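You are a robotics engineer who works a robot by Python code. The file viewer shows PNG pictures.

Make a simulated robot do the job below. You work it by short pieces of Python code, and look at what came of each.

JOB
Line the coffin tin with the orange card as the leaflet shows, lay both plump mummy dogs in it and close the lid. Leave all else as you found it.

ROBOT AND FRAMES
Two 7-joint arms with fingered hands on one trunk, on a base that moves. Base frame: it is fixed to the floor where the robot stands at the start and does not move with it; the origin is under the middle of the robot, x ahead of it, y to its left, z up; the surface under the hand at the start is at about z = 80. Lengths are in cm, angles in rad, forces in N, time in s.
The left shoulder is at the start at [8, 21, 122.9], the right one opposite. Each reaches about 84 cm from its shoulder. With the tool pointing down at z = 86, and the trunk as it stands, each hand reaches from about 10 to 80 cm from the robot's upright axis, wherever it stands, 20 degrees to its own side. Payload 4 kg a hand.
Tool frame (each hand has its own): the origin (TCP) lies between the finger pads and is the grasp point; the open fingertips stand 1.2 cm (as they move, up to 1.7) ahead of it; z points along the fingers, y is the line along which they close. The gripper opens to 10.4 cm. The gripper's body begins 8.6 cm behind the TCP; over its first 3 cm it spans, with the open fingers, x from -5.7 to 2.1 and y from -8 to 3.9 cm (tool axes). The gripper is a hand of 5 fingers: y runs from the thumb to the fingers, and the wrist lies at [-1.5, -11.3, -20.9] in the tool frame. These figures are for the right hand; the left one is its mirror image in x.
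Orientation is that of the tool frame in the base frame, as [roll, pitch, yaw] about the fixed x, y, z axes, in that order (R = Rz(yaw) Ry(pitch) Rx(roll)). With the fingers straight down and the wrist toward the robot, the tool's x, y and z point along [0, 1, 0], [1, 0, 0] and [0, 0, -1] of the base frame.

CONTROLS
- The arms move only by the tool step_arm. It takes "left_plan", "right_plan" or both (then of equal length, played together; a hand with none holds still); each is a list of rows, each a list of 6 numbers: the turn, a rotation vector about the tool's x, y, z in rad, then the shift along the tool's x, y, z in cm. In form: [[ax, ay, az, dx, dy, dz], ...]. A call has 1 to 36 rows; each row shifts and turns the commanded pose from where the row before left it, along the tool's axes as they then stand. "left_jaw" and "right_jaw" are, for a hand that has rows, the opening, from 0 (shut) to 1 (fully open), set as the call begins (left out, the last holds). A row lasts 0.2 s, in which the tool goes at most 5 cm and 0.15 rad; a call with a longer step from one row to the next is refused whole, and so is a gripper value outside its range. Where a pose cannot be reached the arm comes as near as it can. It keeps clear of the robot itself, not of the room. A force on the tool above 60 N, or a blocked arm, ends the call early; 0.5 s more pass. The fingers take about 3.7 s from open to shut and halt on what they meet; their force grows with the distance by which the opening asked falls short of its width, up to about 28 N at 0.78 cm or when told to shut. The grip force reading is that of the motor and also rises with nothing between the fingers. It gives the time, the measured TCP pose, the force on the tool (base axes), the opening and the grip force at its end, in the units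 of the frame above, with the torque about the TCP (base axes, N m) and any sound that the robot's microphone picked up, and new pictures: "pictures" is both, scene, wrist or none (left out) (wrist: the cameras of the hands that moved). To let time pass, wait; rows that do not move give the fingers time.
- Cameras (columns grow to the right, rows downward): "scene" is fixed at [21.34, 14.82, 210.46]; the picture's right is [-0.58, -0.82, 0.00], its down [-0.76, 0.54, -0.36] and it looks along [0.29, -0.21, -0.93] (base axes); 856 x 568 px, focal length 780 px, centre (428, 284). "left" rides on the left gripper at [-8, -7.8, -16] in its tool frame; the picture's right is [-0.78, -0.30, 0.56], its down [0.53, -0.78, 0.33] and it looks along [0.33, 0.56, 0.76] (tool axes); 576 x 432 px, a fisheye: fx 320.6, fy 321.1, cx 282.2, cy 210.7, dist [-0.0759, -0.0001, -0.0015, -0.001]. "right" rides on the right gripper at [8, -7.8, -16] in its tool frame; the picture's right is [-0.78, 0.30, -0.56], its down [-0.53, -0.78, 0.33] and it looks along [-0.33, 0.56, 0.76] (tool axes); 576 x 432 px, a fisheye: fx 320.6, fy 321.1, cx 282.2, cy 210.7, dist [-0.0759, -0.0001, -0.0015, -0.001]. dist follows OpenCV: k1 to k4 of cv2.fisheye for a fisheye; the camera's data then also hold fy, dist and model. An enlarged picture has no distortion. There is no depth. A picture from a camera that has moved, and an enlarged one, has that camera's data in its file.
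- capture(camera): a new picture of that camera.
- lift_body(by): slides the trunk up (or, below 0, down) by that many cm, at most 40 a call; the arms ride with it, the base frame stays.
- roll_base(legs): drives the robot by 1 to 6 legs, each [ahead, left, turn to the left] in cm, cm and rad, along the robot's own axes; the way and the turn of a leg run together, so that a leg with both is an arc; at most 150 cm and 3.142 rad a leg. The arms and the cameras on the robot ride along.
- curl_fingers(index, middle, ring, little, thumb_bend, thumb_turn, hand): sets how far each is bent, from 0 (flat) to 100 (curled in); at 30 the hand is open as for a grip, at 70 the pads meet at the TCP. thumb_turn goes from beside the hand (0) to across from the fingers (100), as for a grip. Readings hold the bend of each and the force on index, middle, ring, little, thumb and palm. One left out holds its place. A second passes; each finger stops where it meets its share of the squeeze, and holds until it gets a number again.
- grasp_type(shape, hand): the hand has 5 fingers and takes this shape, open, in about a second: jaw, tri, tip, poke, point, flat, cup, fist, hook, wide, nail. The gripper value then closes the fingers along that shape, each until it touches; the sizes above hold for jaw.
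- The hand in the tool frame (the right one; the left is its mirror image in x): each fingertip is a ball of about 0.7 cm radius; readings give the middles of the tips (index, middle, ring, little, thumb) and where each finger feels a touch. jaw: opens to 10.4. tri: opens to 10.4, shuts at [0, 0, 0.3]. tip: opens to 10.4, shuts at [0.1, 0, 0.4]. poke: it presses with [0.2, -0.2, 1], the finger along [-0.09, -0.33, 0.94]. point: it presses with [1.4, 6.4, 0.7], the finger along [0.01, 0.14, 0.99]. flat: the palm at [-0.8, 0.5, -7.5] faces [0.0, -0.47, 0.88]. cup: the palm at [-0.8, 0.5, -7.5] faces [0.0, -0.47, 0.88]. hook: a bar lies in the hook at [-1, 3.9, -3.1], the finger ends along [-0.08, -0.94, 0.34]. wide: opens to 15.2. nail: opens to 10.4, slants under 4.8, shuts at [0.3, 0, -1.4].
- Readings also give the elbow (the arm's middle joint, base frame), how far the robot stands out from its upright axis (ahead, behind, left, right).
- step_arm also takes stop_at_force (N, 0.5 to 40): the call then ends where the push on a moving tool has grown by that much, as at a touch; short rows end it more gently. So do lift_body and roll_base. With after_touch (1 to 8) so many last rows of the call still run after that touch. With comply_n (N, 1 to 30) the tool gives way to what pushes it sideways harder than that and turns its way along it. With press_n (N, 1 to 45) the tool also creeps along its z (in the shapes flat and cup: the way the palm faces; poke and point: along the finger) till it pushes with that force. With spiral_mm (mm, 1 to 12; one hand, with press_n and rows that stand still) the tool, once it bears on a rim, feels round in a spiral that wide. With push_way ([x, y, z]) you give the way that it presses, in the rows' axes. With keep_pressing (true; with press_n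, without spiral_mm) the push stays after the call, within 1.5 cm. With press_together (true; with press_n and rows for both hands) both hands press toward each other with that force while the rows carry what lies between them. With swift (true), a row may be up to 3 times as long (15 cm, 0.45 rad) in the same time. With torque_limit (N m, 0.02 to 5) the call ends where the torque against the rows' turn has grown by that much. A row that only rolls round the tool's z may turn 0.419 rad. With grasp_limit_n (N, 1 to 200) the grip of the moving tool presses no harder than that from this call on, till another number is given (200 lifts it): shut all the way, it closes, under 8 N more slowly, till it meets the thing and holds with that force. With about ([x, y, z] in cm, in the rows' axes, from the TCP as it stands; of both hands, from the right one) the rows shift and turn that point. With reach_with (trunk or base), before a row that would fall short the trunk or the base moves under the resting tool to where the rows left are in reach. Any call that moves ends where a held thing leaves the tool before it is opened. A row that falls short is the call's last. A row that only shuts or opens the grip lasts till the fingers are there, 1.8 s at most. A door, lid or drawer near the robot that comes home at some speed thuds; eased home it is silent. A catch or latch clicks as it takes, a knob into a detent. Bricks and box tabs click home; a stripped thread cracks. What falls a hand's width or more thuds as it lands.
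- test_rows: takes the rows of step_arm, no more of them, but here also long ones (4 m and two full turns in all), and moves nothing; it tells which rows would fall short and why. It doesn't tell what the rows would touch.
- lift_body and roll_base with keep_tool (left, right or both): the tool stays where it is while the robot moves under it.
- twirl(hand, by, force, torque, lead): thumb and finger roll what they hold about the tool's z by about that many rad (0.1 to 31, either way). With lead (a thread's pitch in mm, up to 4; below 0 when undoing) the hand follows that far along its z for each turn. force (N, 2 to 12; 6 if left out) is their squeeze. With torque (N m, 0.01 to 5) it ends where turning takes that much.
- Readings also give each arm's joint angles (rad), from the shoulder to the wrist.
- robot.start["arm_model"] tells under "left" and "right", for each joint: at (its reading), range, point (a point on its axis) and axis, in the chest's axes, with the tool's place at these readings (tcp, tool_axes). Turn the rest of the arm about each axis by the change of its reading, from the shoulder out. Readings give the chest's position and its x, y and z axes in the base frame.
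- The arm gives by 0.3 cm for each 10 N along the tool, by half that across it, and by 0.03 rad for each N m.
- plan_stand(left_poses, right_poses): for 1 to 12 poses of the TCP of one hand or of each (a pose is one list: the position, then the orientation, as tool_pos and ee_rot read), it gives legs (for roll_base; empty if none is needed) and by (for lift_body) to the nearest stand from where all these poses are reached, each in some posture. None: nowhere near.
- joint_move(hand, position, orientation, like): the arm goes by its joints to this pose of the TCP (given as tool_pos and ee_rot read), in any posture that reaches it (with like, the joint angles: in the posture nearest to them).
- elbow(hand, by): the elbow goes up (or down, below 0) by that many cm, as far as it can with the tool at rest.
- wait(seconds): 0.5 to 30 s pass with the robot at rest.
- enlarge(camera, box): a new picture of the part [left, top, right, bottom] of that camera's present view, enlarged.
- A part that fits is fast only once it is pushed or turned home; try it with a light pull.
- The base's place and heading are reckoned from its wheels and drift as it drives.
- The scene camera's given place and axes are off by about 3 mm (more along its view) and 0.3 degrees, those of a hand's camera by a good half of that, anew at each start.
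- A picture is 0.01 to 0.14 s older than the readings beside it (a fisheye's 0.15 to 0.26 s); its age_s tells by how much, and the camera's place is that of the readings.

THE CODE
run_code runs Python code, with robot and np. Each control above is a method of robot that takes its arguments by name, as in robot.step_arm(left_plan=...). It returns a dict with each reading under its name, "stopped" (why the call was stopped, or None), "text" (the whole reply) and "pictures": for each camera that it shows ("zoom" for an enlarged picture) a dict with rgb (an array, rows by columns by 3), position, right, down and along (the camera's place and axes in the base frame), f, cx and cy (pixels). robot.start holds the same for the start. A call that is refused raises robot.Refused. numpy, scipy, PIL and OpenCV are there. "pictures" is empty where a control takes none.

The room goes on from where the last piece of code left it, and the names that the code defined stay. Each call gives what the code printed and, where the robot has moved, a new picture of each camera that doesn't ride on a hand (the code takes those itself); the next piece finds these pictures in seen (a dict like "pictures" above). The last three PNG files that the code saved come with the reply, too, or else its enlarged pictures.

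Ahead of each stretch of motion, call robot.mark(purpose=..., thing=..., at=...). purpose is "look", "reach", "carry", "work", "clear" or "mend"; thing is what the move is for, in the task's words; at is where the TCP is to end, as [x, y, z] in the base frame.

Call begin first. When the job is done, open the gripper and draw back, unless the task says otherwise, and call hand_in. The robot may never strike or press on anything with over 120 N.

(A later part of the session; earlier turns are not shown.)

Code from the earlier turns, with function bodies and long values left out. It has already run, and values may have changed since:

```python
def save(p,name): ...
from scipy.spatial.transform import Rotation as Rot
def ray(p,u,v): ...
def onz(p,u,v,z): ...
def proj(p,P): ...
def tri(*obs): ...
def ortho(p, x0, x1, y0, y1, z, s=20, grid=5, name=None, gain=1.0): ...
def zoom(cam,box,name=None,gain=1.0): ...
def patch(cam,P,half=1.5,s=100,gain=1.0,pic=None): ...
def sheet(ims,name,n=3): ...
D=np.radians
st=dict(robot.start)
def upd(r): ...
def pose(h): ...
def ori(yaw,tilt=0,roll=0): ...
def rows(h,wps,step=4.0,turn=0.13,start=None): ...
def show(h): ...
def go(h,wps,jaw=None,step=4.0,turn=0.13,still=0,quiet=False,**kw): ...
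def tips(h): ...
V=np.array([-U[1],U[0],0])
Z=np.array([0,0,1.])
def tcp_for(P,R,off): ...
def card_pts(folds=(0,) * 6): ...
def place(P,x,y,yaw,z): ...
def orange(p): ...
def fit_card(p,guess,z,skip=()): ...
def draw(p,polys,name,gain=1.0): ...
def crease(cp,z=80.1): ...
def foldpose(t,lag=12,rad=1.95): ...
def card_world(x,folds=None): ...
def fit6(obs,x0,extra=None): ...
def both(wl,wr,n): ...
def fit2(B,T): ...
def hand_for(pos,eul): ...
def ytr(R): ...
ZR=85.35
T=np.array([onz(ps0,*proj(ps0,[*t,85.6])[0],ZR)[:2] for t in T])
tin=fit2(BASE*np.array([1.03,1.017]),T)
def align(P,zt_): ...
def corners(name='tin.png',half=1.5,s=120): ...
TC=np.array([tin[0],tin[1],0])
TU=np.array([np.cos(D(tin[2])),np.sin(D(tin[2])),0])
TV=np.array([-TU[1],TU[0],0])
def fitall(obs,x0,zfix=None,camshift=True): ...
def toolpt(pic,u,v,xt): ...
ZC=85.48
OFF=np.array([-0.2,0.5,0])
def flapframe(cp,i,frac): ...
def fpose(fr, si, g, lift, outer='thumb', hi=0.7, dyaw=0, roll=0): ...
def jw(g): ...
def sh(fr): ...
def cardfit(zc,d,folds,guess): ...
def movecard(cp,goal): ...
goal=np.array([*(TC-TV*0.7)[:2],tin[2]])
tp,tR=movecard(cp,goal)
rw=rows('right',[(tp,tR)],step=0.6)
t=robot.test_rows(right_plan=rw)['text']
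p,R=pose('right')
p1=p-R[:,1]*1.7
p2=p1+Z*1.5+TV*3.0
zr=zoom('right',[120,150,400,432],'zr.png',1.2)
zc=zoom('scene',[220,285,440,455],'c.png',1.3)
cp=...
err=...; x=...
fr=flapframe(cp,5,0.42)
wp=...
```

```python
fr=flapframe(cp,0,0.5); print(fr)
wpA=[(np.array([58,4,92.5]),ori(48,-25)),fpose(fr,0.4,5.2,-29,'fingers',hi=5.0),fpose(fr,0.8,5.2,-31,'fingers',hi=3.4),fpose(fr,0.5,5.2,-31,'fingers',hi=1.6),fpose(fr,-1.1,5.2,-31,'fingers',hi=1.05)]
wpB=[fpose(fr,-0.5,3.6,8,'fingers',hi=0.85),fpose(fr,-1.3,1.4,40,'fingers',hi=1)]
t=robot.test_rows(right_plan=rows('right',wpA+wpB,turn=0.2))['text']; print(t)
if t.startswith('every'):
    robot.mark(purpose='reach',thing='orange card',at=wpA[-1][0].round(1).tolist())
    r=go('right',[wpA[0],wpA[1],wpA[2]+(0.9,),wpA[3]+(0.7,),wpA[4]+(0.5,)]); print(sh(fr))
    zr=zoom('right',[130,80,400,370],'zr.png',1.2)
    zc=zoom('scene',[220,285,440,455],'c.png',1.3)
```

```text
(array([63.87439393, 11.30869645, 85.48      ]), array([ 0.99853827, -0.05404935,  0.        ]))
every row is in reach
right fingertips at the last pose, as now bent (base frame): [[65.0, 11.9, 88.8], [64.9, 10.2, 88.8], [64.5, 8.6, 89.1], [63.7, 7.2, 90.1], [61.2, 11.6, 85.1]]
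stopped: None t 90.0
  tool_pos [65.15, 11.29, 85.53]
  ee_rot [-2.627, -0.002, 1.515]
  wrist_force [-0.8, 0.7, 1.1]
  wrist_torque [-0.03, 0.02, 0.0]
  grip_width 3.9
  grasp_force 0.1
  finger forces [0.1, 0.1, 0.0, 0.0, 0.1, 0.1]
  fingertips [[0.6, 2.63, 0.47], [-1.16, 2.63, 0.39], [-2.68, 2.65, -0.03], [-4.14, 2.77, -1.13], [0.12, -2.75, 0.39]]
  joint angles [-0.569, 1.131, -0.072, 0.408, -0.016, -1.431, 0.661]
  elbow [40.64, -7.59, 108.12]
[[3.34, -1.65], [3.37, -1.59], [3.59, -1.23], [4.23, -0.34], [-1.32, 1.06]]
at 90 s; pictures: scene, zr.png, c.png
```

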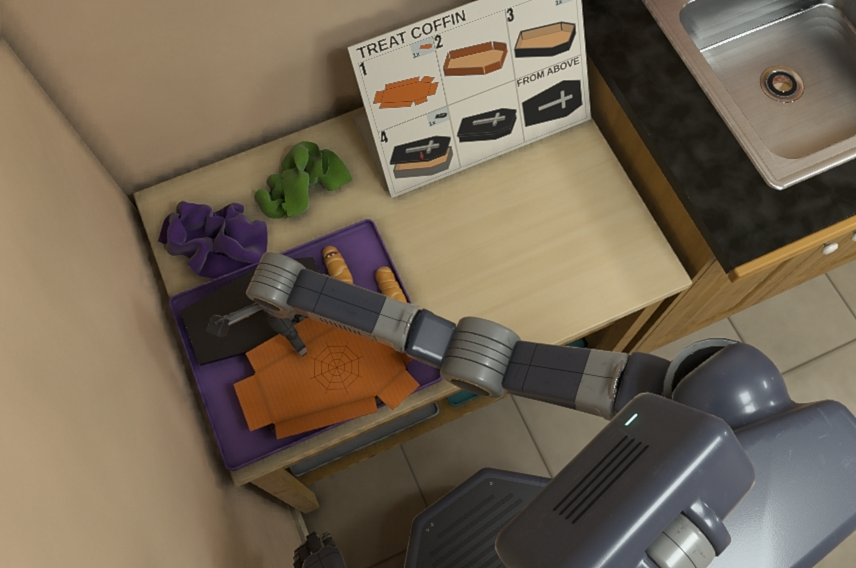

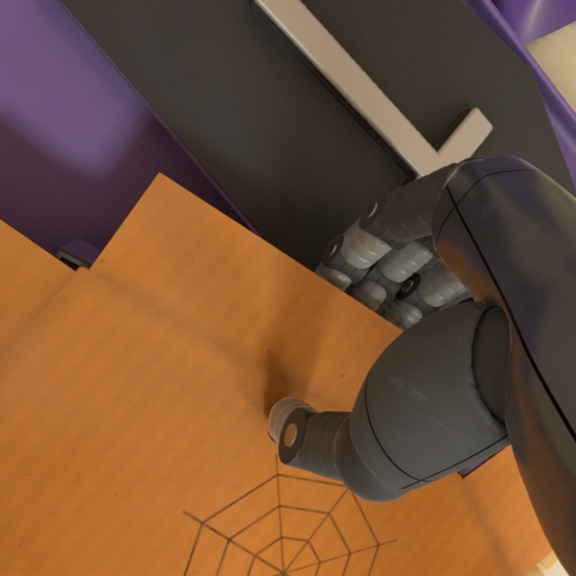

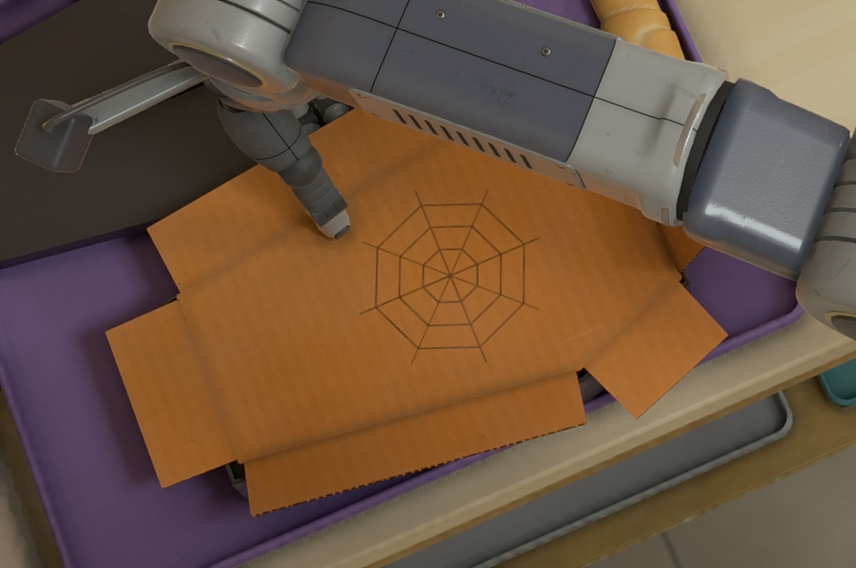

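```python
spec=[(-1.25,4.65,-25,0.92),(-1.05,4.1,-18,0.85),(-0.8,3.6,-11,0.85),(-0.8,3.6,-4,0.85),(-0.8,3.6,3,0.85),(-0.85,3.6,10,0.9)]
wp=[fpose(fr,a,g,l,'fingers',hi=h) for a,g,l,h in spec]
robot.mark(purpose='work',thing='orange card',at=wp[-1][0].round(1).tolist())
r=go('right',wp,jaw=jw(3.6),turn=0.15); print(sh(fr))
zr=zoom('right',[130,80,400,370],'zr.png',1.2)
zc=zoom('scene',[220,285,440,455],'c.png',1.3)
```

```text
stopped: None t 91.7
  tool_pos [64.82, 11.25, 87.05]
  ee_rot [2.926, -0.001, 1.513]
  wrist_force [0.0, -0.4, 2.3]
  wrist_torque [0.01, 0.12, -0.02]
  grip_width 2.11
  grasp_force 6.4
  finger forces [2.7, 0.7, 0.2, 0.3, 5.0, 0.0]
  fingertips [[0.58, 1.55, 0.29], [-1.06, 1.41, 0.23], [-2.7, 1.86, 0.04], [-4.28, 1.49, -1.32], [0.11, -1.19, 0.01]]
  joint angles [-0.611, 0.627, -0.332, 1.168, -0.522, -1.276, 1.019]
  elbow [31.61, -12.74, 97.73]
  right_touch: [[0.58, 1.39, -0.5], [-1.15, 1.2, -0.37], -, -, [-0.25, -1.24, 0.87]]
[[2.53, 1.62], [2.37, 1.65], [2.77, 1.93], [2.1, 3.17], [-0.21, 1.31]]
at 92 s; pictures: scene, zr.png, c.png
```

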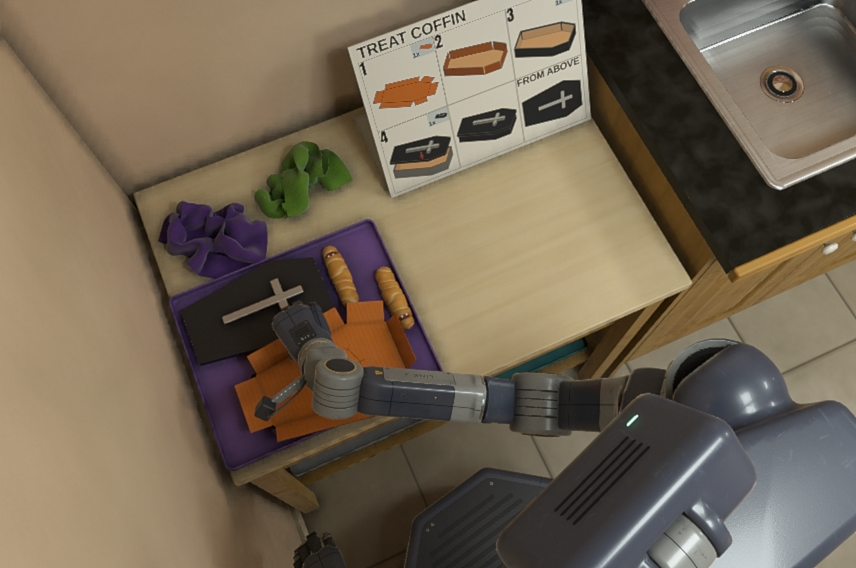

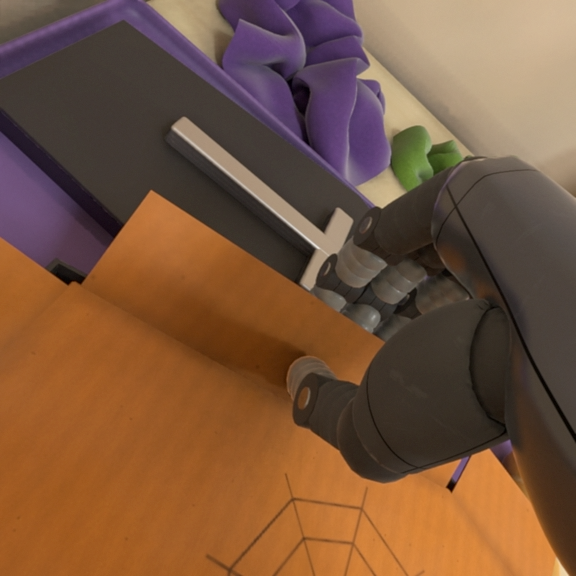

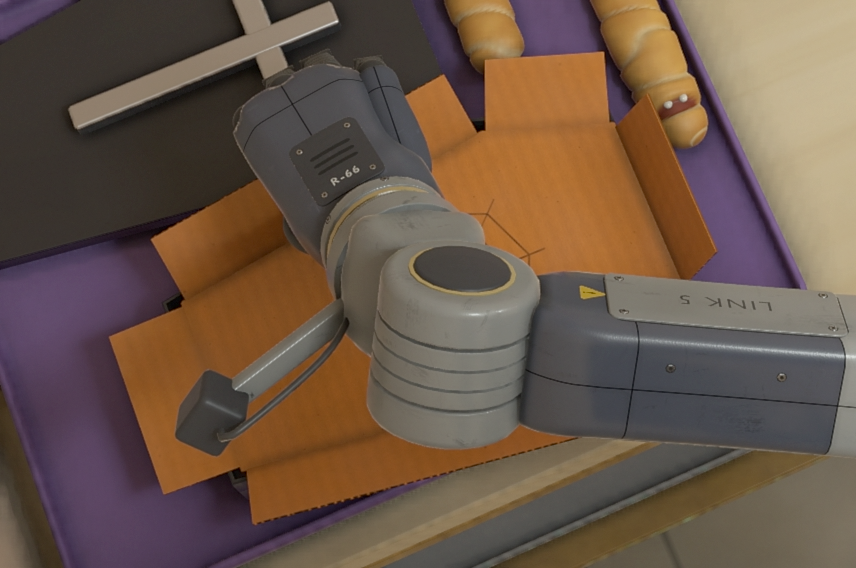

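```python
def ppose(fr,th,tilt,rad=2.1,s0=0,outer='thumb',dyaw=0):
    O,o=fr; f=-o if outer=='thumb' else o
    R=ori(np.degrees(np.arctan2(f[1],f[0]))+dyaw,tilt)
    return O+o*(s0+rad*np.cos(D(th)))+Z*rad*np.sin(D(th))-R@np.array([0,-0.25,0.25]),R
wp=[ppose(fr,th,t,s0=-0.25,outer='fingers') for th,t in [(62,14),(80,17),(96,21),(105,27),(111,33),(116,38),(121,43)]]
robot.mark(purpose='work',thing='orange card',at=wp[-1][0].round(1).tolist())
r=go('right',wp,jaw=0,grasp_limit_n=15,still=2); print(sh(fr))
zr=zoom('right',[60,80,400,400],'zr.png',1.2)
zc=zoom('scene',[220,285,440,455],'c.png',1.3)
```

```text
stopped: None t 94.0
  tool_pos [62.39, 11.45, 87.78]
  ee_rot [2.392, 0.0, 1.521]
  wrist_force [-1.4, -0.7, 3.9]
  wrist_torque [-0.01, 0.09, 0.04]
  grip_width 0.93
  grasp_force 14.9
  finger forces [5.5, 3.9, 0.1, 0.0, 10.1, 0.0]
  fingertips [[0.46, 0.75, 0.36], [-1.05, 0.82, 0.35], [-2.76, 1.3, 0.0], [-4.17, 1.5, -1.27], [0.1, -0.39, -0.13]]
  joint angles [-0.635, 0.403, -0.532, 1.178, -1.197, -1.171, 1.541]
  elbow [27.17, -16.1, 94.68]
  left_mean force: [-0.27, -0.21, -0.1]
  right_mean force: [-1.08, -1.19, 3.22]
  right_touch: [[0.6, 0.79, -0.47], [-1.22, 0.42, -0.02], -, -, [0.09, -0.03, 0.27]]
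[[-0.69, 2.55], [-0.64, 2.6], [-0.53, 3.19], [-1.24, 4.25], [-1.87, 2.13]]
at 94 s; pictures: scene, zr.png, c.png
```

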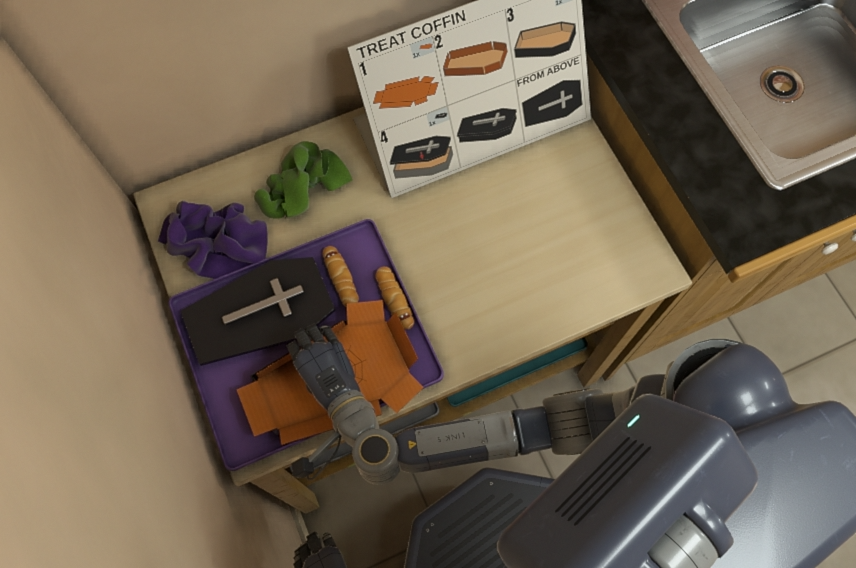

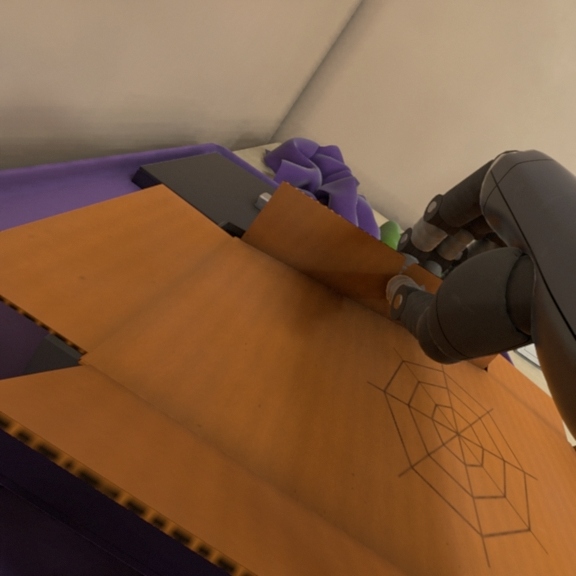

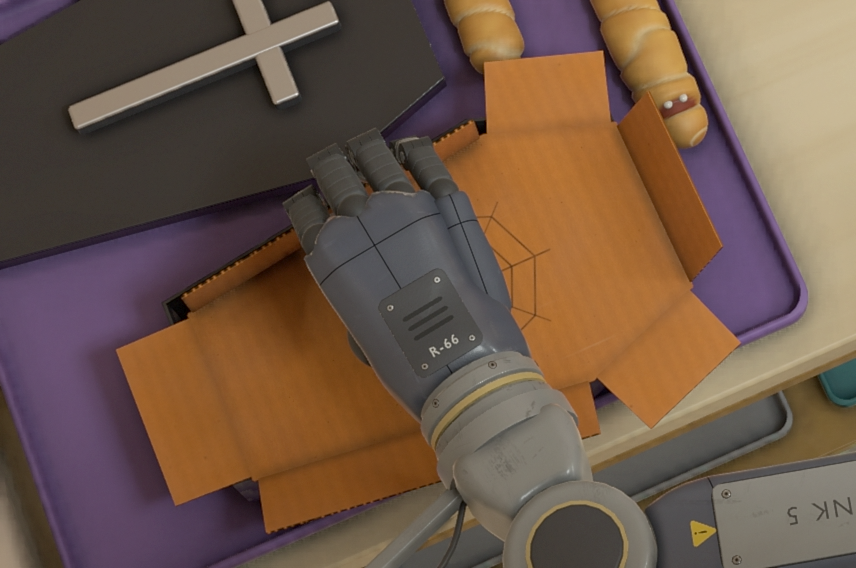

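```python
cp=cardfit(zc,{0:(190,315),2:(181,297),3:(472,121),5:(483,134),7:(485,62),8:(602,50),10:(614,123),12:(647,90),13:(723,244),15:(693,287),17:(741,344),18:(651,428),20:(593,380),23:(268,533),25:(254,477),27:(176,505),28:(116,349)},[98,0,62,0,34,0],cp)
p,R=pose('right')
R2=R@Rot.from_euler('x',-8,degrees=True).as_matrix(); p2=p-fr[1]*0.25+Z*0.05
robot.mark(purpose='work',thing='orange card',at=p2.round(1).tolist())
r=go('right',[(p2,R2)],jaw=0,turn=0.05,grasp_limit_n=26,still=2); print(sh(fr))
zr=zoom('right',[60,80,400,400],'zr.png',1.2)
zc=zoom('scene',[220,285,440,455],'c.png',1.3)
```

```text
card [56.82, 8.75, -10.21] folds [97.0, -1.0, 63.0, 4.0, 34.0, 5.0] 0.25
stopped: None t 95.3
  tool_pos [62.28, 11.45, 87.69]
  ee_rot [2.255, 0.0, 1.524]
  wrist_force [0.2, -0.2, 2.4]
  wrist_torque [-0.02, 0.03, 0.07]
  grip_width 0.54
  grasp_force 26.4
  finger forces [11.9, 7.6, 0.4, 0.1, 19.8, 0.0]
  fingertips [[0.32, 0.71, 0.32], [-1.27, 0.64, 0.31], [-2.64, 1.12, -0.07], [-4.17, 1.5, -1.27], [-0.09, -0.31, 0.05]]
  joint angles [-0.632, 0.389, -0.583, 1.093, -1.375, -1.192, 1.714]
  elbow [26.91, -16.77, 94.41]
  left_mean force: [-0.39, 0.3, 0.26]
  right_mean force: [-0.55, -0.17, 1.84]
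  right_touch: [[0.3, 0.45, -0.04], [-1.02, 0.33, 0.15], [-2.74, 0.61, -0.41], -, [0.02, 0.17, 0.25]]
[[-0.91, 2.56], [-0.95, 2.51], [-0.93, 3.12], [-1.6, 4.18], [-1.76, 1.94]]
at 95 s; pictures: scene, zr.png, c.png
```

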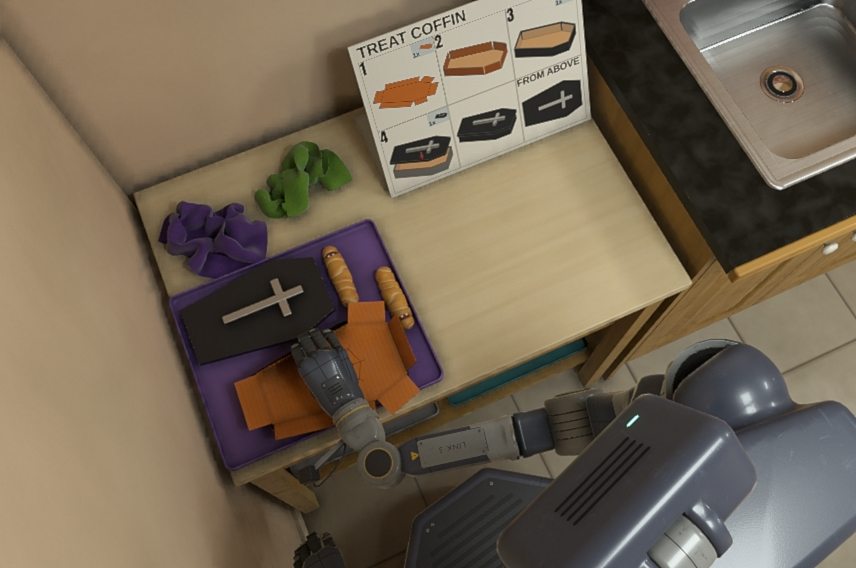

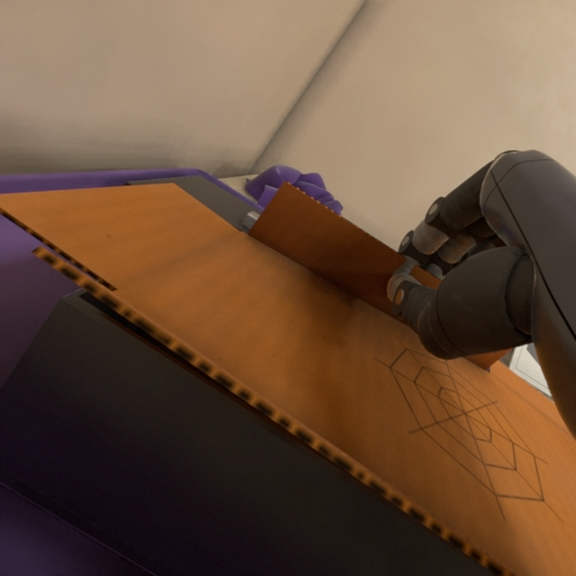

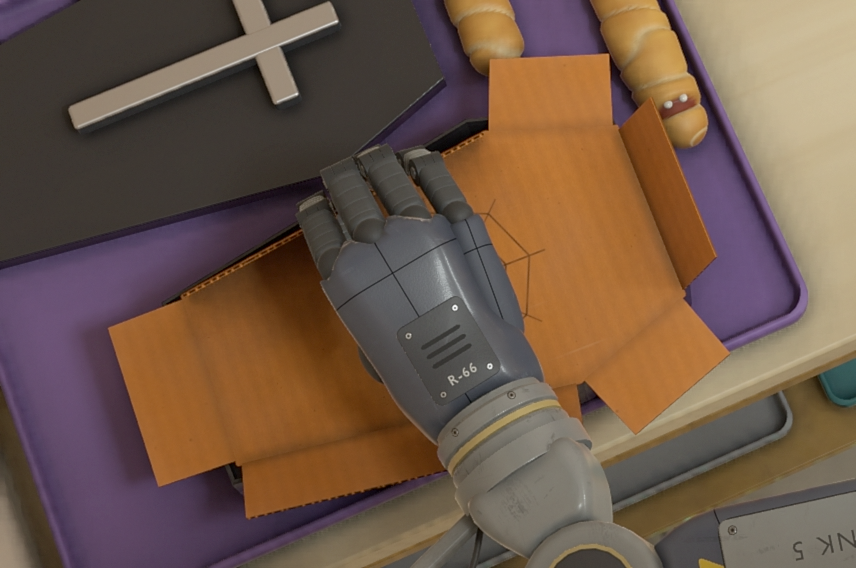

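```python
cp=cardfit(zc,{2:(181,297),3:(484,131),7:(490,59),8:(608,54),10:(616,126),12:(651,97),13:(717,256),15:(685,293),17:(730,353),18:(636,434),20:(582,383),23:(247,518),25:(238,461),27:(158,487),28:(108,329)},[108,0,62,0,34,0],cp)
goal=np.array([*(TC+TV*3.2+TU*0.5)[:2],tin[2]])
tp,tR=movecard(cp,goal); tp[2]+=0.15; print(tp,ytr(tR))
robot.mark(purpose='carry',thing='orange card',at=tp.round(1).tolist())
r=go('right',[(tp,tR)],step=0.7,quiet=True)
p,R=pose('right'); o=flapframe(goal,0,0.5)[1]
p1=p+R[:,1]*1.5+o*0.3; p2=p1+Z*3.2-o*0.5
robot.mark(purpose='clear',thing='orange card',at=p2.round(1).tolist())
r=go('right',[(p1,R,0.27),(p2,ori(-5,32),1.1)],jaw=jw(5.2))
zr=zoom('right',[60,80,400,400],'zr.png',1.2)
zc=zoom('scene',[200,285,420,455],'c.png',1.3)
```

```text
card [57.29, 8.91, -13.33] folds [111.0, -3.0, 62.0, 6.0, 34.0, -3.0] 0.2
[63.42956552 14.82029351 87.84      ] [ 0.4 50.8 -0. ]
stopped: None t 99.3
  tool_pos [64.26, 14.84, 92.01]
  ee_rot [2.586, -0.006, 1.489]
  wrist_force [-0.4, 0.6, 0.1]
  wrist_torque [-0.01, 0.04, -0.03]
  grip_width 3.72
  grasp_force 0.1
  finger forces [0.0, 0.0, 0.0, 0.1, 0.1, 0.1]
  fingertips [[0.58, 2.51, 0.39], [-1.15, 2.63, 0.44], [-2.81, 2.69, -0.02], [-4.14, 2.75, -1.13], [-0.02, -2.73, 0.3]]
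  joint angles [-0.728, 0.614, -0.407, 1.159, -0.892, -1.274, 1.281]
  elbow [30.53, -11.42, 97.01]
at 99 s; pictures: scene, zr.png, c.png
```

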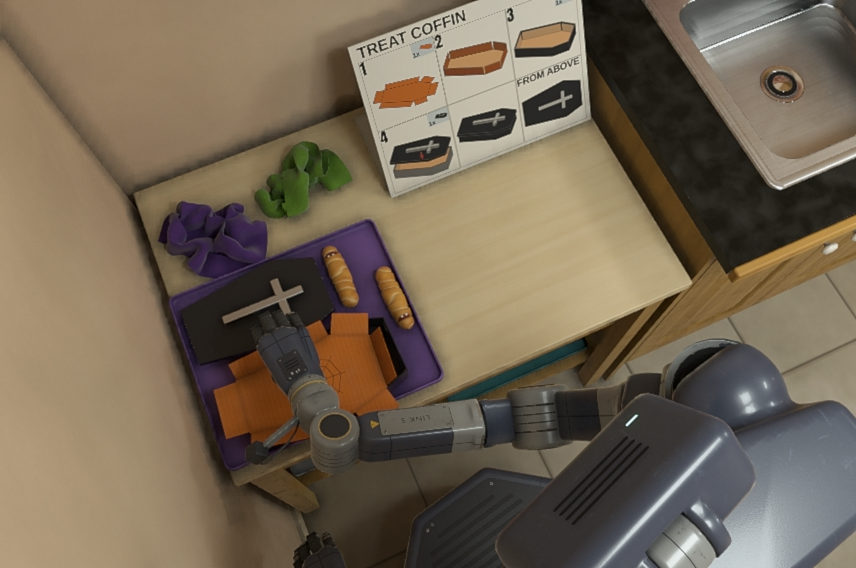

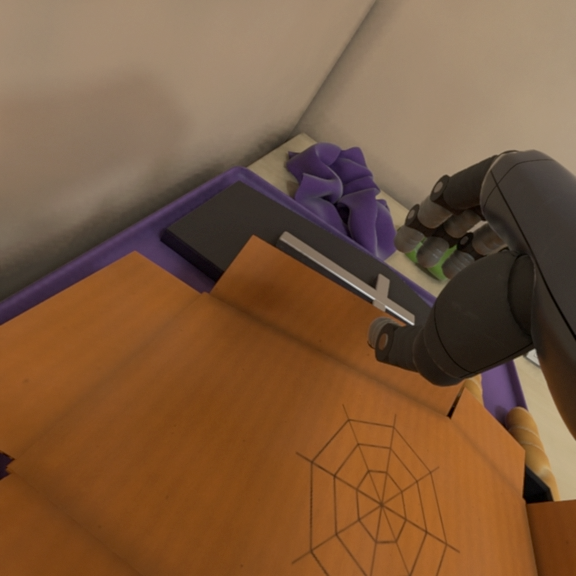

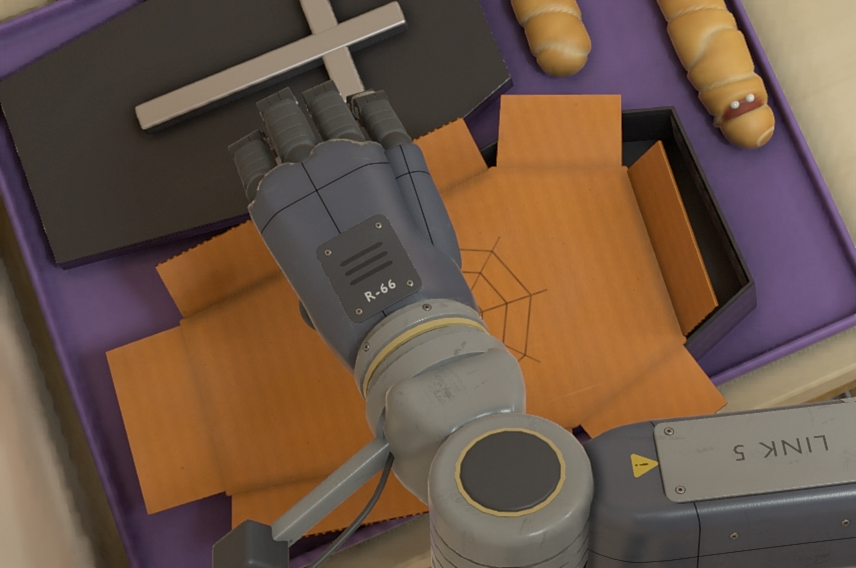

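```python
cp=cardfit(zc,{0:(181,321),2:(155,267),3:(461,118),5:(493,166),7:(501,95),8:(620,95),10:(625,167),12:(661,140),13:(719,305),15:(685,341),17:(726,402),20:(578,427),25:(229,494),27:(148,514),28:(106,353)},[55,0,62,0,34,0],cp)
fr=flapframe(cp,1,0.33); print(fr)
Tw=np.c_[T,np.full(6,ZR)]+OFF
print('rim s',(Tw[1]-fr[0])@fr[1],(Tw[2]-fr[0])@fr[1])
z2=zoom('scene',[310,235,430,335])
DOG1=[onz(z2,507,220,82.4),onz(z2,635,495,82.4)]; DOG2=[onz(z2,203,102,82.4),onz(z2,317,370,82.4)]; print(DOG1,DOG2)
def segd(P,a,b):
    t=np.clip((P-a)@(b-a)/((b-a)@(b-a)),0,1); return np.linalg.norm(P-a-np.outer(t,b-a),axis=1)
wpA=[fpose(fr,0.4,5.2,-26,'fingers',hi=5.5),fpose(fr,0.8,5.2,-31,'fingers',hi=3.4),fpose(fr,0.5,5.2,-31,'fingers',hi=1.7),fpose(fr,-1.1,5.2,-31,'fingers',hi=1.05)]
for q,Q in wpA:
    tt=q+np.array(st['right_fingertips'])@Q.T-OFF; print(segd(tt,*DOG2).round(1),segd(tt,*DOG1).round(1))
print(robot.test_rows(right_plan=rows('right',wpA+[ppose(fr,120,50,outer='fingers')],turn=0.2))['text'])
```

```text
card [57.62, 12.63, -15.84] folds [61.0, -1.0, 60.0, 9.0, 34.0, -4.0] 0.21
(array([61.44654117,  4.38419992, 85.48      ]), array([ 0.81702446, -0.57660301,  0.        ]))
rim s 2.462902439803661 3.1471254066866106
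[array([67.86532044, -8.52345469, 82.4       ]), array([58.15526243, -6.64895828, 82.4       ])] [array([76.70103719, -2.95709297, 82.4       ]), array([67.12143624, -0.97009677, 82.4       ])]
[ 6.9  6.6  7.2  8.4 11.1] [11.4 10.   9.1  9.  13.8]
[4.6 4.2 4.9 6.1 9.3] [10.1  8.6  7.4  6.9 12.5]
[3.5 3.1 3.7 4.9 8.4] [ 9.7  8.2  6.7  5.9 11.8]
[4.4 4.1 4.5 5.2 9.4] [10.3  8.7  7.1  6.1 12.2]
every row is in reach
right fingertips at the last pose, as now bent (base frame): [[62.4, 4.3, 89.5], [61.5, 2.9, 89.5], [60.2, 1.7, 89.7], [58.8, 1.0, 90.7], [59.3, 5.8, 85.5]]
at 99 s; pictures: scene, 234_zoom.png
```

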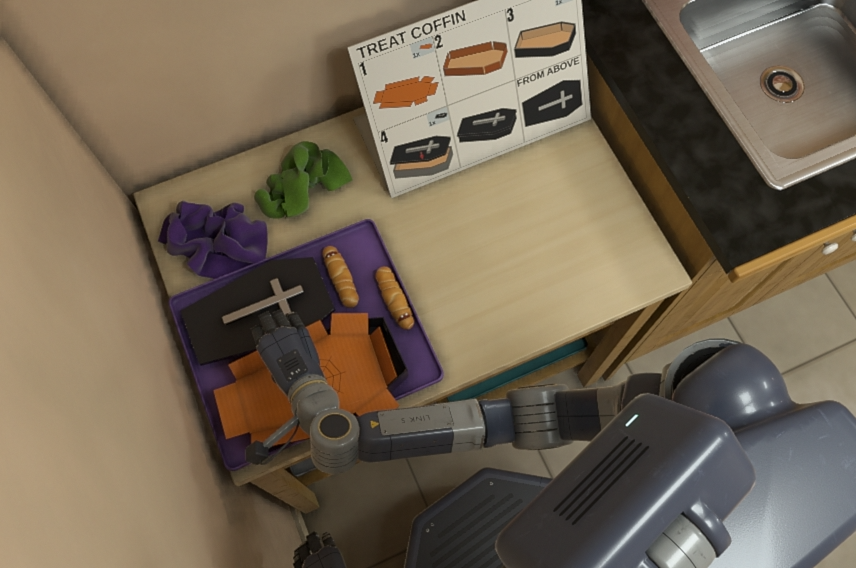

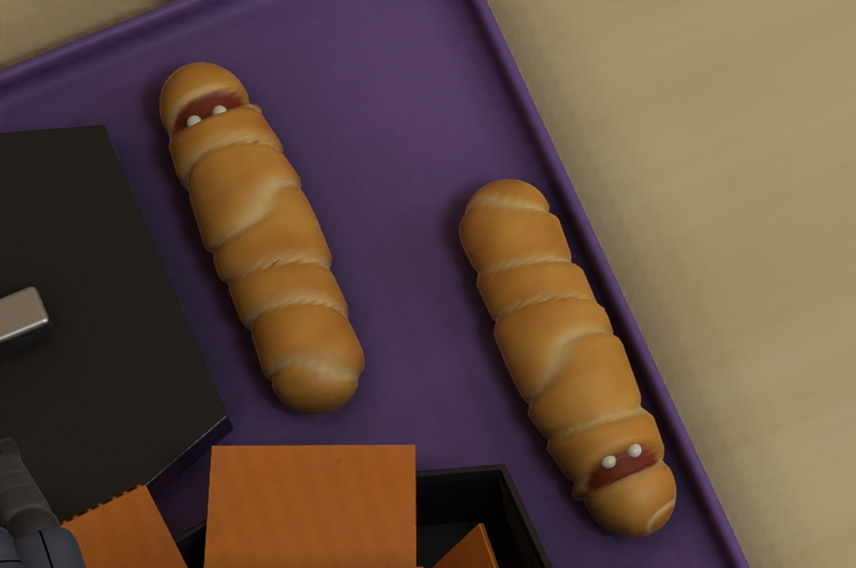

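```python
fr=flapframe(cp,3,0.68); O,o=fr; print(fr,(Tw[3]-O)@o,(Tw[4]-O)@o)
ya=np.degrees(np.arctan2(-o[1],-o[0])); R1=ori(ya,50)
wpA=[(O+o*0.5+Z*7.0+TV*1.5,ori(ya-2,46),2.6),(O+o*3.9+Z*4.0,R1,1.6),(O+o*3.7+Z*1.0,R1,1.0),(O+o*1.8+Z*0.6,R1,0.7)]
t=robot.test_rows(right_plan=rows('right',wpA+[ppose(fr,120,-42)],turn=0.2))['text']; print(t)
if t.startswith('every'):
    robot.mark(purpose='reach',thing='orange card',at=wpA[-1][0].round(1).tolist())
    r=go('right',wpA); print(sh(fr))
    zr=zoom('right',[60,80,400,400],'zr.png',1.4)
    zc=zoom('scene',[200,285,420,455],'c.png',1.3)
```

```text
(array([49.40272237,  7.86836853, 85.48      ]), array([-0.99810532, -0.06152856,  0.        ])) -0.38651199872113373 0.27934710713522914
every row is in reach
right fingertips at the last pose, as now bent (base frame): [[52.4, 8.6, 85.3], [52.5, 6.9, 85.3], [52.8, 5.2, 85.6], [53.9, 3.9, 86.4], [48.5, 7.8, 88.9]]
stopped: None t 103.2
  tool_pos [47.54, 7.68, 86.13]
  ee_rot [2.268, -0.002, 1.628]
  wrist_force [0.1, -0.1, -0.2]
  wrist_torque [-0.01, 0.02, 0.02]
  grip_width 3.72
  grasp_force 0.1
  finger forces [0.0, 0.0, 0.0, 0.0, 0.1, 0.0]
  fingertips [[0.58, 2.51, 0.39], [-1.15, 2.63, 0.44], [-2.81, 2.69, -0.02], [-4.14, 2.75, -1.13], [-0.02, -2.73, 0.3]]
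  joint angles [-0.738, -0.044, -0.581, 1.473, -1.583, -1.26, 1.698]
  elbow [17.05, -24.13, 92.9]
[[-0.04, 2.33], [-0.15, 2.38], [0.17, 2.72], [0.99, 3.48], [3.39, -1.64]]
at 103 s; pictures: scene, zr.png, c.png
```

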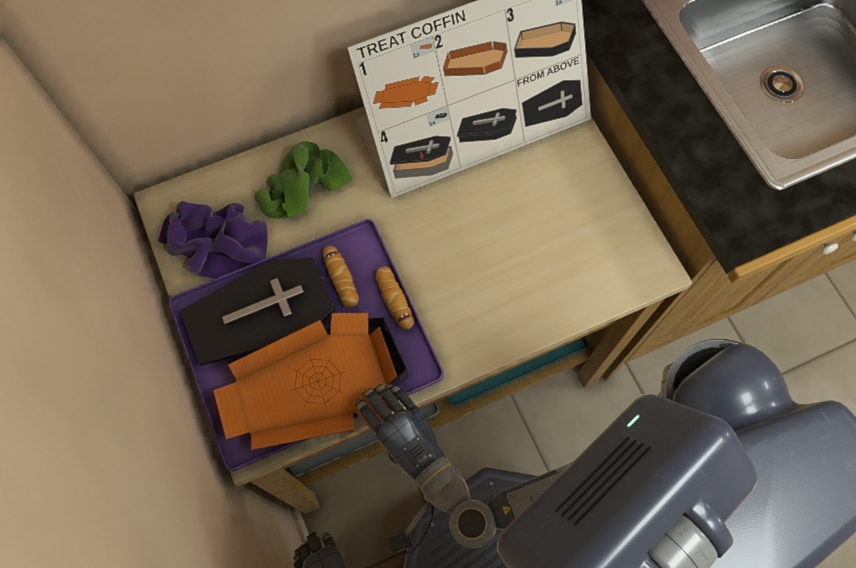

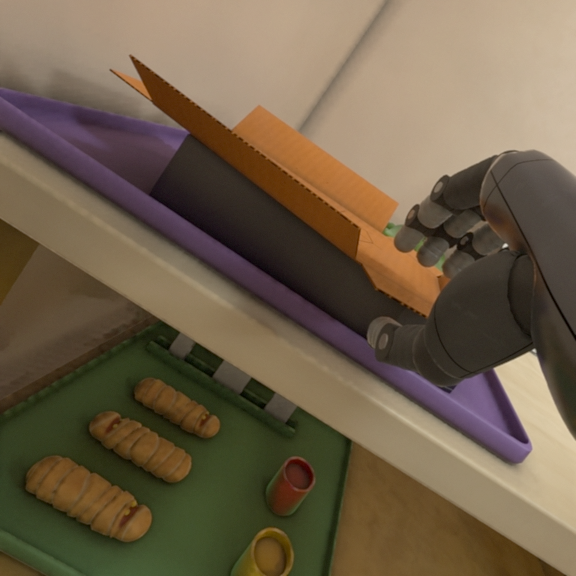

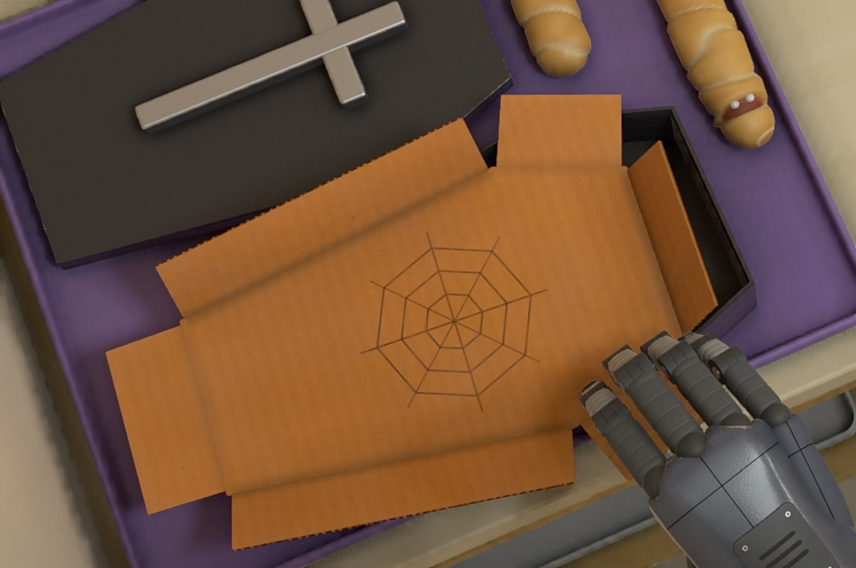

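```python
wp=[ppose(fr,90-t-10,t,rad=1.95) for t in np.arange(43,-42,-7)]
robot.mark(purpose='work',thing='orange card',at=wp[-1][0].round(1).tolist())
rw=[[0.]*6]*4+rows('right',[(O+o*1.65+Z*0.95,R1)],step=0.15)+[[0.]*6]*2
r=upd(robot.step_arm(right_plan=rw,right_jaw=0,grasp_limit_n=15)); show('right'); print(sh(fr))
zr=zoom('right',[60,80,400,400],'zr0.png',1.4)
if st['right_finger forces'][4]>5:
    r=go('right',wp,still=1); print(sh(fr))
zr=zoom('right',[60,80,400,400],'zr.png',1.4)
zc=zoom('scene',[200,285,420,455],'c.png',1.3)
```

```text
stopped: None t 107.3
  tool_pos [47.77, 7.8, 86.43]
  ee_rot [2.266, 0.002, 1.634]
  wrist_force [0.4, -1.0, 0.6]
  wrist_torque [-0.04, -0.07, 0.03]
  grip_width 0.03
  grasp_force 14.9
  finger forces [6.6, 4.0, 3.2, 0.1, 12.6, 0.1]
  fingertips [[0.62, 0.66, 0.31], [-1.05, 0.67, 0.41], [-2.78, 0.37, 0.0], [-4.35, 0.36, -1.2], [0.13, -0.75, 0.18]]
  joint angles [-0.738, -0.035, -0.581, 1.473, -1.581, -1.257, 1.688]
  elbow [16.96, -23.92, 92.95]
  left_mean force: [-0.06, -0.11, 0.03]
  right_mean force: [0.59, -0.36, 1.1]
  right_touch: [[0.59, 0.19, 0.54], [-0.99, 0.08, 0.37], [-2.6, -0.15, 0.17], -, [0.04, -0.23, 0.16]]
[[0.97, 1.26], [0.89, 1.2], [1.39, 1.24], [2.31, 2.0], [1.98, 0.26]]
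stopped: None t 110.3
  tool_pos [51.11, 8.06, 87.35]
  ee_rot [-2.421, -0.01, 1.637]
  wrist_force [2.6, -0.4, 4.2]
  wrist_torque [0.01, -0.01, 0.02]
  grip_width 0.02
  grasp_force 14.9
  finger forces [7.3, 2.8, 2.2, 0.1, 12.3, 0.0]
  fingertips [[0.5, 0.54, 0.31], [-1.18, 0.53, 0.39], [-2.71, 0.25, -0.02], [-4.35, 0.36, -1.2], [-0.02, -0.63, 0.3]]
  joint angles [-0.564, 0.761, -0.133, 1.121, 0.15, -1.927, 0.641]
  elbow [35.09, -11.54, 99.84]
  right_touch: [[0.52, 0.2, 0.33], [-1.01, -0.03, 0.43], [-2.63, -0.19, -0.1], -, [-0.02, -0.1, 0.08]]
[[-1.92, 1.29], [-1.86, 1.22], [-1.93, 1.69], [-2.8, 2.49], [-1.04, 2.06]]
at 110 s; pictures: scene, zr0.png, zr.png, c.png
```

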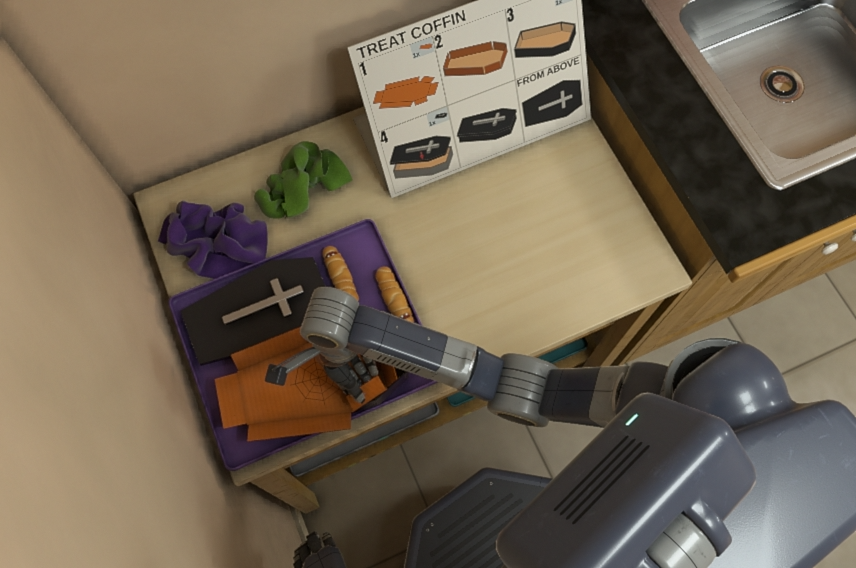

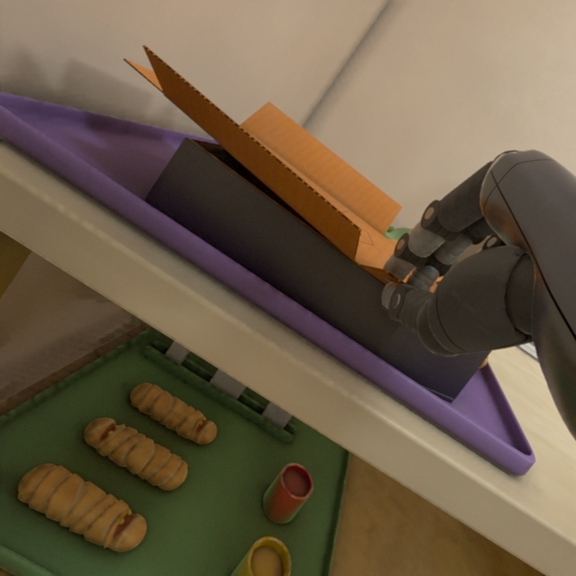

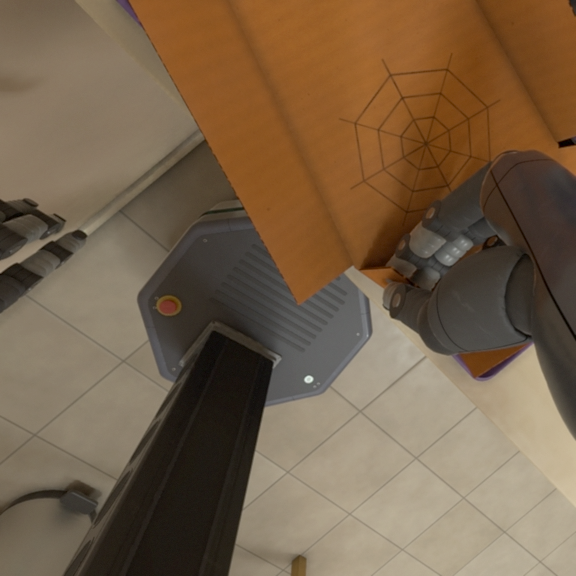

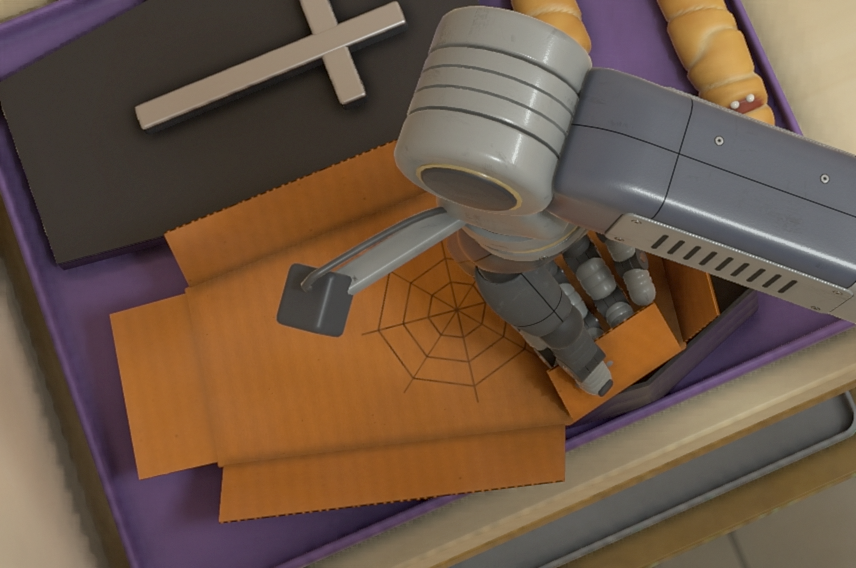

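```python
cp=cardfit(zc,{0:(186,289),2:(165,233),13:(719,314),15:(686,346),17:(655,303),18:(547,371),20:(569,424),22:(565,481),23:(220,522),25:(219,464),27:(140,479),28:(110,315)},[60,0,62,120,34,0],cp)
goal=np.array([*(TC+TV*2.9+TU*0.1)[:2],tin[2]+1])
tp,tR=movecard(cp,goal); tp[2]+=0.35; print(tp,ytr(tR))
rw=rows('right',[(tp,tR)],step=0.5,turn=0.04)
t=robot.test_rows(right_plan=rw)['text']; print(t)
if t.startswith('every'):
    robot.mark(purpose='carry',thing='orange card',at=tp.round(1).tolist())
    upd(robot.step_arm(right_plan=rw))
    p,R=pose('right'); o=flapframe(goal,3,0.5)[1]
    p1=p-R[:,1]*1.6+o*0.3; p2=p1+Z*2.0-o*2.5-TV*0.5
    robot.mark(purpose='clear',thing='orange card',at=p2.round(1).tolist())
    r=go('right',[(p1,R,0.3),(p2,ori(6,-33),1.1)],jaw=jw(5.2))
    zr=zoom('right',[60,80,400,400],'zr.png',1.2)
    zc=zoom('scene',[200,285,420,455],'c.png',1.3)
```

```text
card [58.12, 12.1, -20.23] folds [61.0, 0.0, 62.0, 121.0, 33.0, -3.0] 0.22
[52.08869468  6.52560432 87.7       ] [ 14.8 -41.3   0.6]
every row is in reach
right fingertips at the last pose, as now bent (base frame): [[51.8, 7.0, 87.0], [52.1, 5.4, 86.9], [52.7, 3.9, 87.3], [53.9, 2.5, 88.2], [51.2, 6.3, 87.8]]
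stopped: None t 115.0
  tool_pos [52.67, 6.08, 90.57]
  ee_rot [-2.564, -0.003, 1.673]
  wrist_force [-0.1, -0.4, 0.3]
  wrist_torque [0.02, 0.04, -0.04]
  grip_width 3.75
  grasp_force 0.0
  finger forces [0.0, 0.0, 0.0, 0.1, 0.0, 0.1]
  fingertips [[0.57, 2.61, 0.42], [-1.17, 2.56, 0.41], [-2.71, 2.67, 0.0], [-4.25, 2.9, -1.19], [0.01, -2.54, 0.27]]
  joint angles [-0.52, 0.742, -0.171, 1.292, 0.089, -1.962, 0.585]
  elbow [34.98, -12.57, 99.26]
at 115 s; pictures: scene, zr.png, c.png
```

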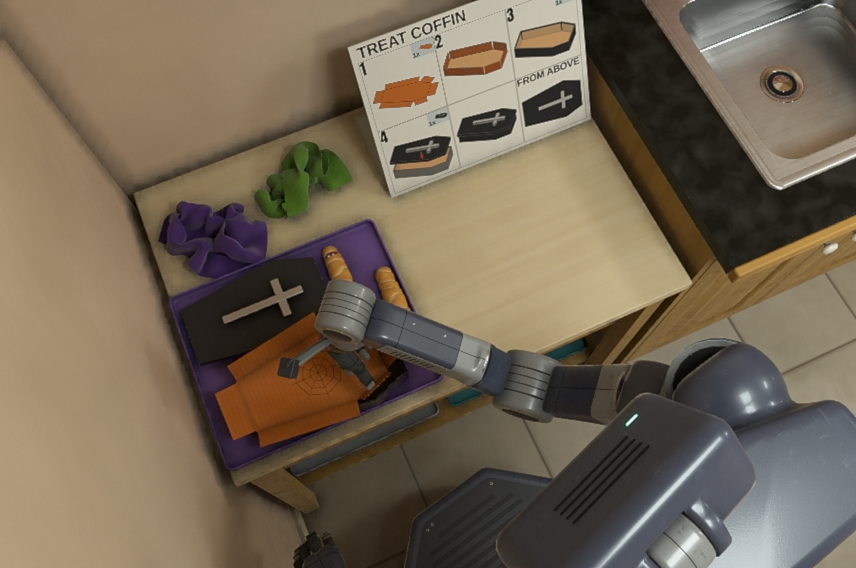

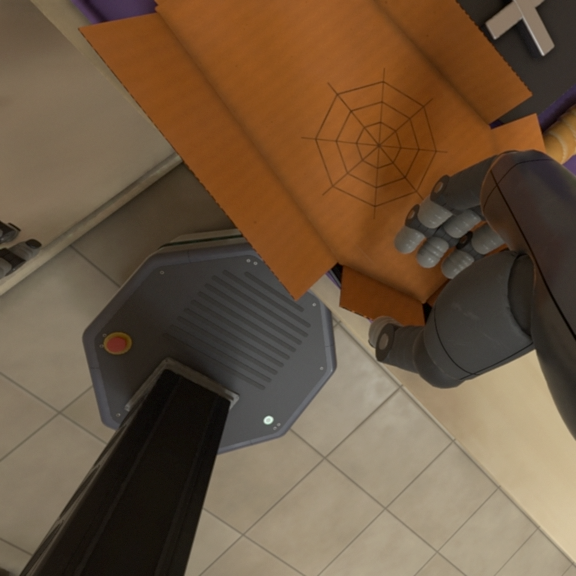

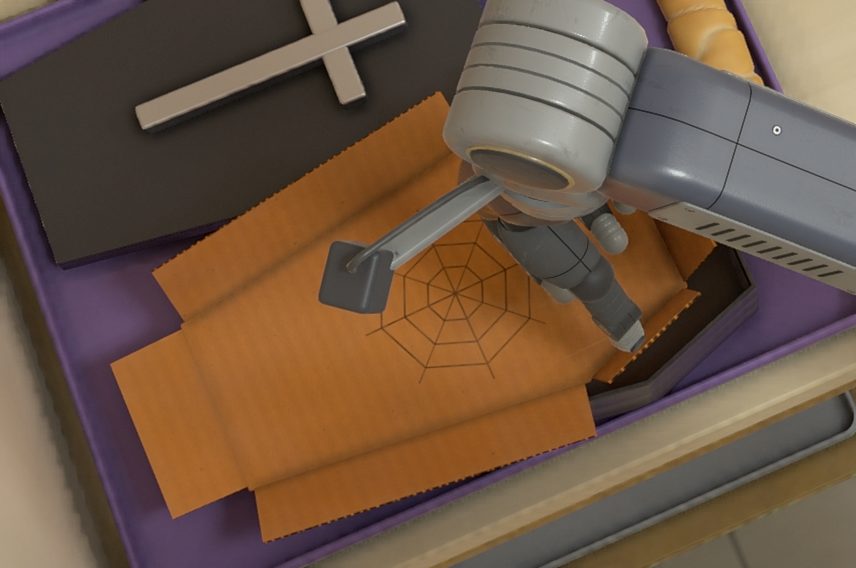

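```python
cp=cardfit(zc,{0:(181,326),2:(151,271),3:(441,91),15:(686,286),17:(701,294),18:(610,384),20:(589,381),22:(596,435),23:(263,543),25:(251,489),27:(173,519),28:(110,365)},[60,0,62,70,34,0],cp)
print('web',onz(zc,455,294,ZC).round(2),onz(zr,378,146,ZC).round(2))
fr=flapframe(cp,1,0.33); O,o=fr; print(fr)
print('rim s',(Tw[1]-O)@o,(Tw[2]-O)@o)
wpA=[fpose(fr,-1.5,5.2,-33,'fingers',hi=6.5,dyaw=8),fpose(fr,1.0,5.2,-35,'fingers',hi=4.2),fpose(fr,0.7,5.2,-35,'fingers',hi=2.1),fpose(fr,-1.0,5.2,-35,'fingers',hi=1.35)]
ok=True
for q,Q in wpA:
    tt=q+np.array(st['right_fingertips'])@Q.T-OFF; print(segd(tt,*DOG2).round(1),segd(tt,*DOG1).round(1)); ok&=segd(tt,*DOG2).min()>2.6
t=robot.test_rows(right_plan=rows('right',wpA+[ppose(fr,120,45,outer='fingers')],turn=0.2))['text']; print(t)
if ok and t.startswith('every'):
    robot.mark(purpose='reach',thing='orange card',at=wpA[-1][0].round(1).tolist())
    r=go('right',[wpA[0]+(2.2,),wpA[1]+(1.2,),wpA[2]+(0.75,),wpA[3]+(0.5,)]); print(sh(fr))
    zr=zoom('right',[130,80,400,370],'zr.png',1.2)
    zc=zoom('scene',[200,285,420,455],'c.png',1.3)
```

```text
card [58.65, 11.82, -8.98] folds [61.0, -0.0, 62.0, 66.0, 35.0, -3.0] 0.19
web [58.43 10.74 85.48] [58.24 10.98 85.48]
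(array([63.49383156,  4.12280959, 85.48      ]), array([ 0.88006546, -0.47485239,  0.        ]))
rim s 0.5204581926335101 0.3738890687118683
[ 8.   7.3  7.3  8.  11.8] [13.3 11.8 10.8 10.3 15. ]
[5.1 4.5 4.6 5.8 8.7] [11.   9.5  8.3  7.5 13. ]
[3.6 2.5 2.5 3.9 7.2] [10.4  8.8  7.4  6.2 12. ]
[3.8 2.7 2.4 3.3 7.9] [10.8  9.2  7.7  6.3 12.2]
every row is in reach
right fingertips at the last pose, as now bent (base frame): [[64.7, 4.1, 89.2], [63.9, 2.6, 89.2], [62.9, 1.3, 89.5], [61.6, 0.2, 90.5], [61.2, 5.3, 85.6]]
at 115 s; pictures: scene
```

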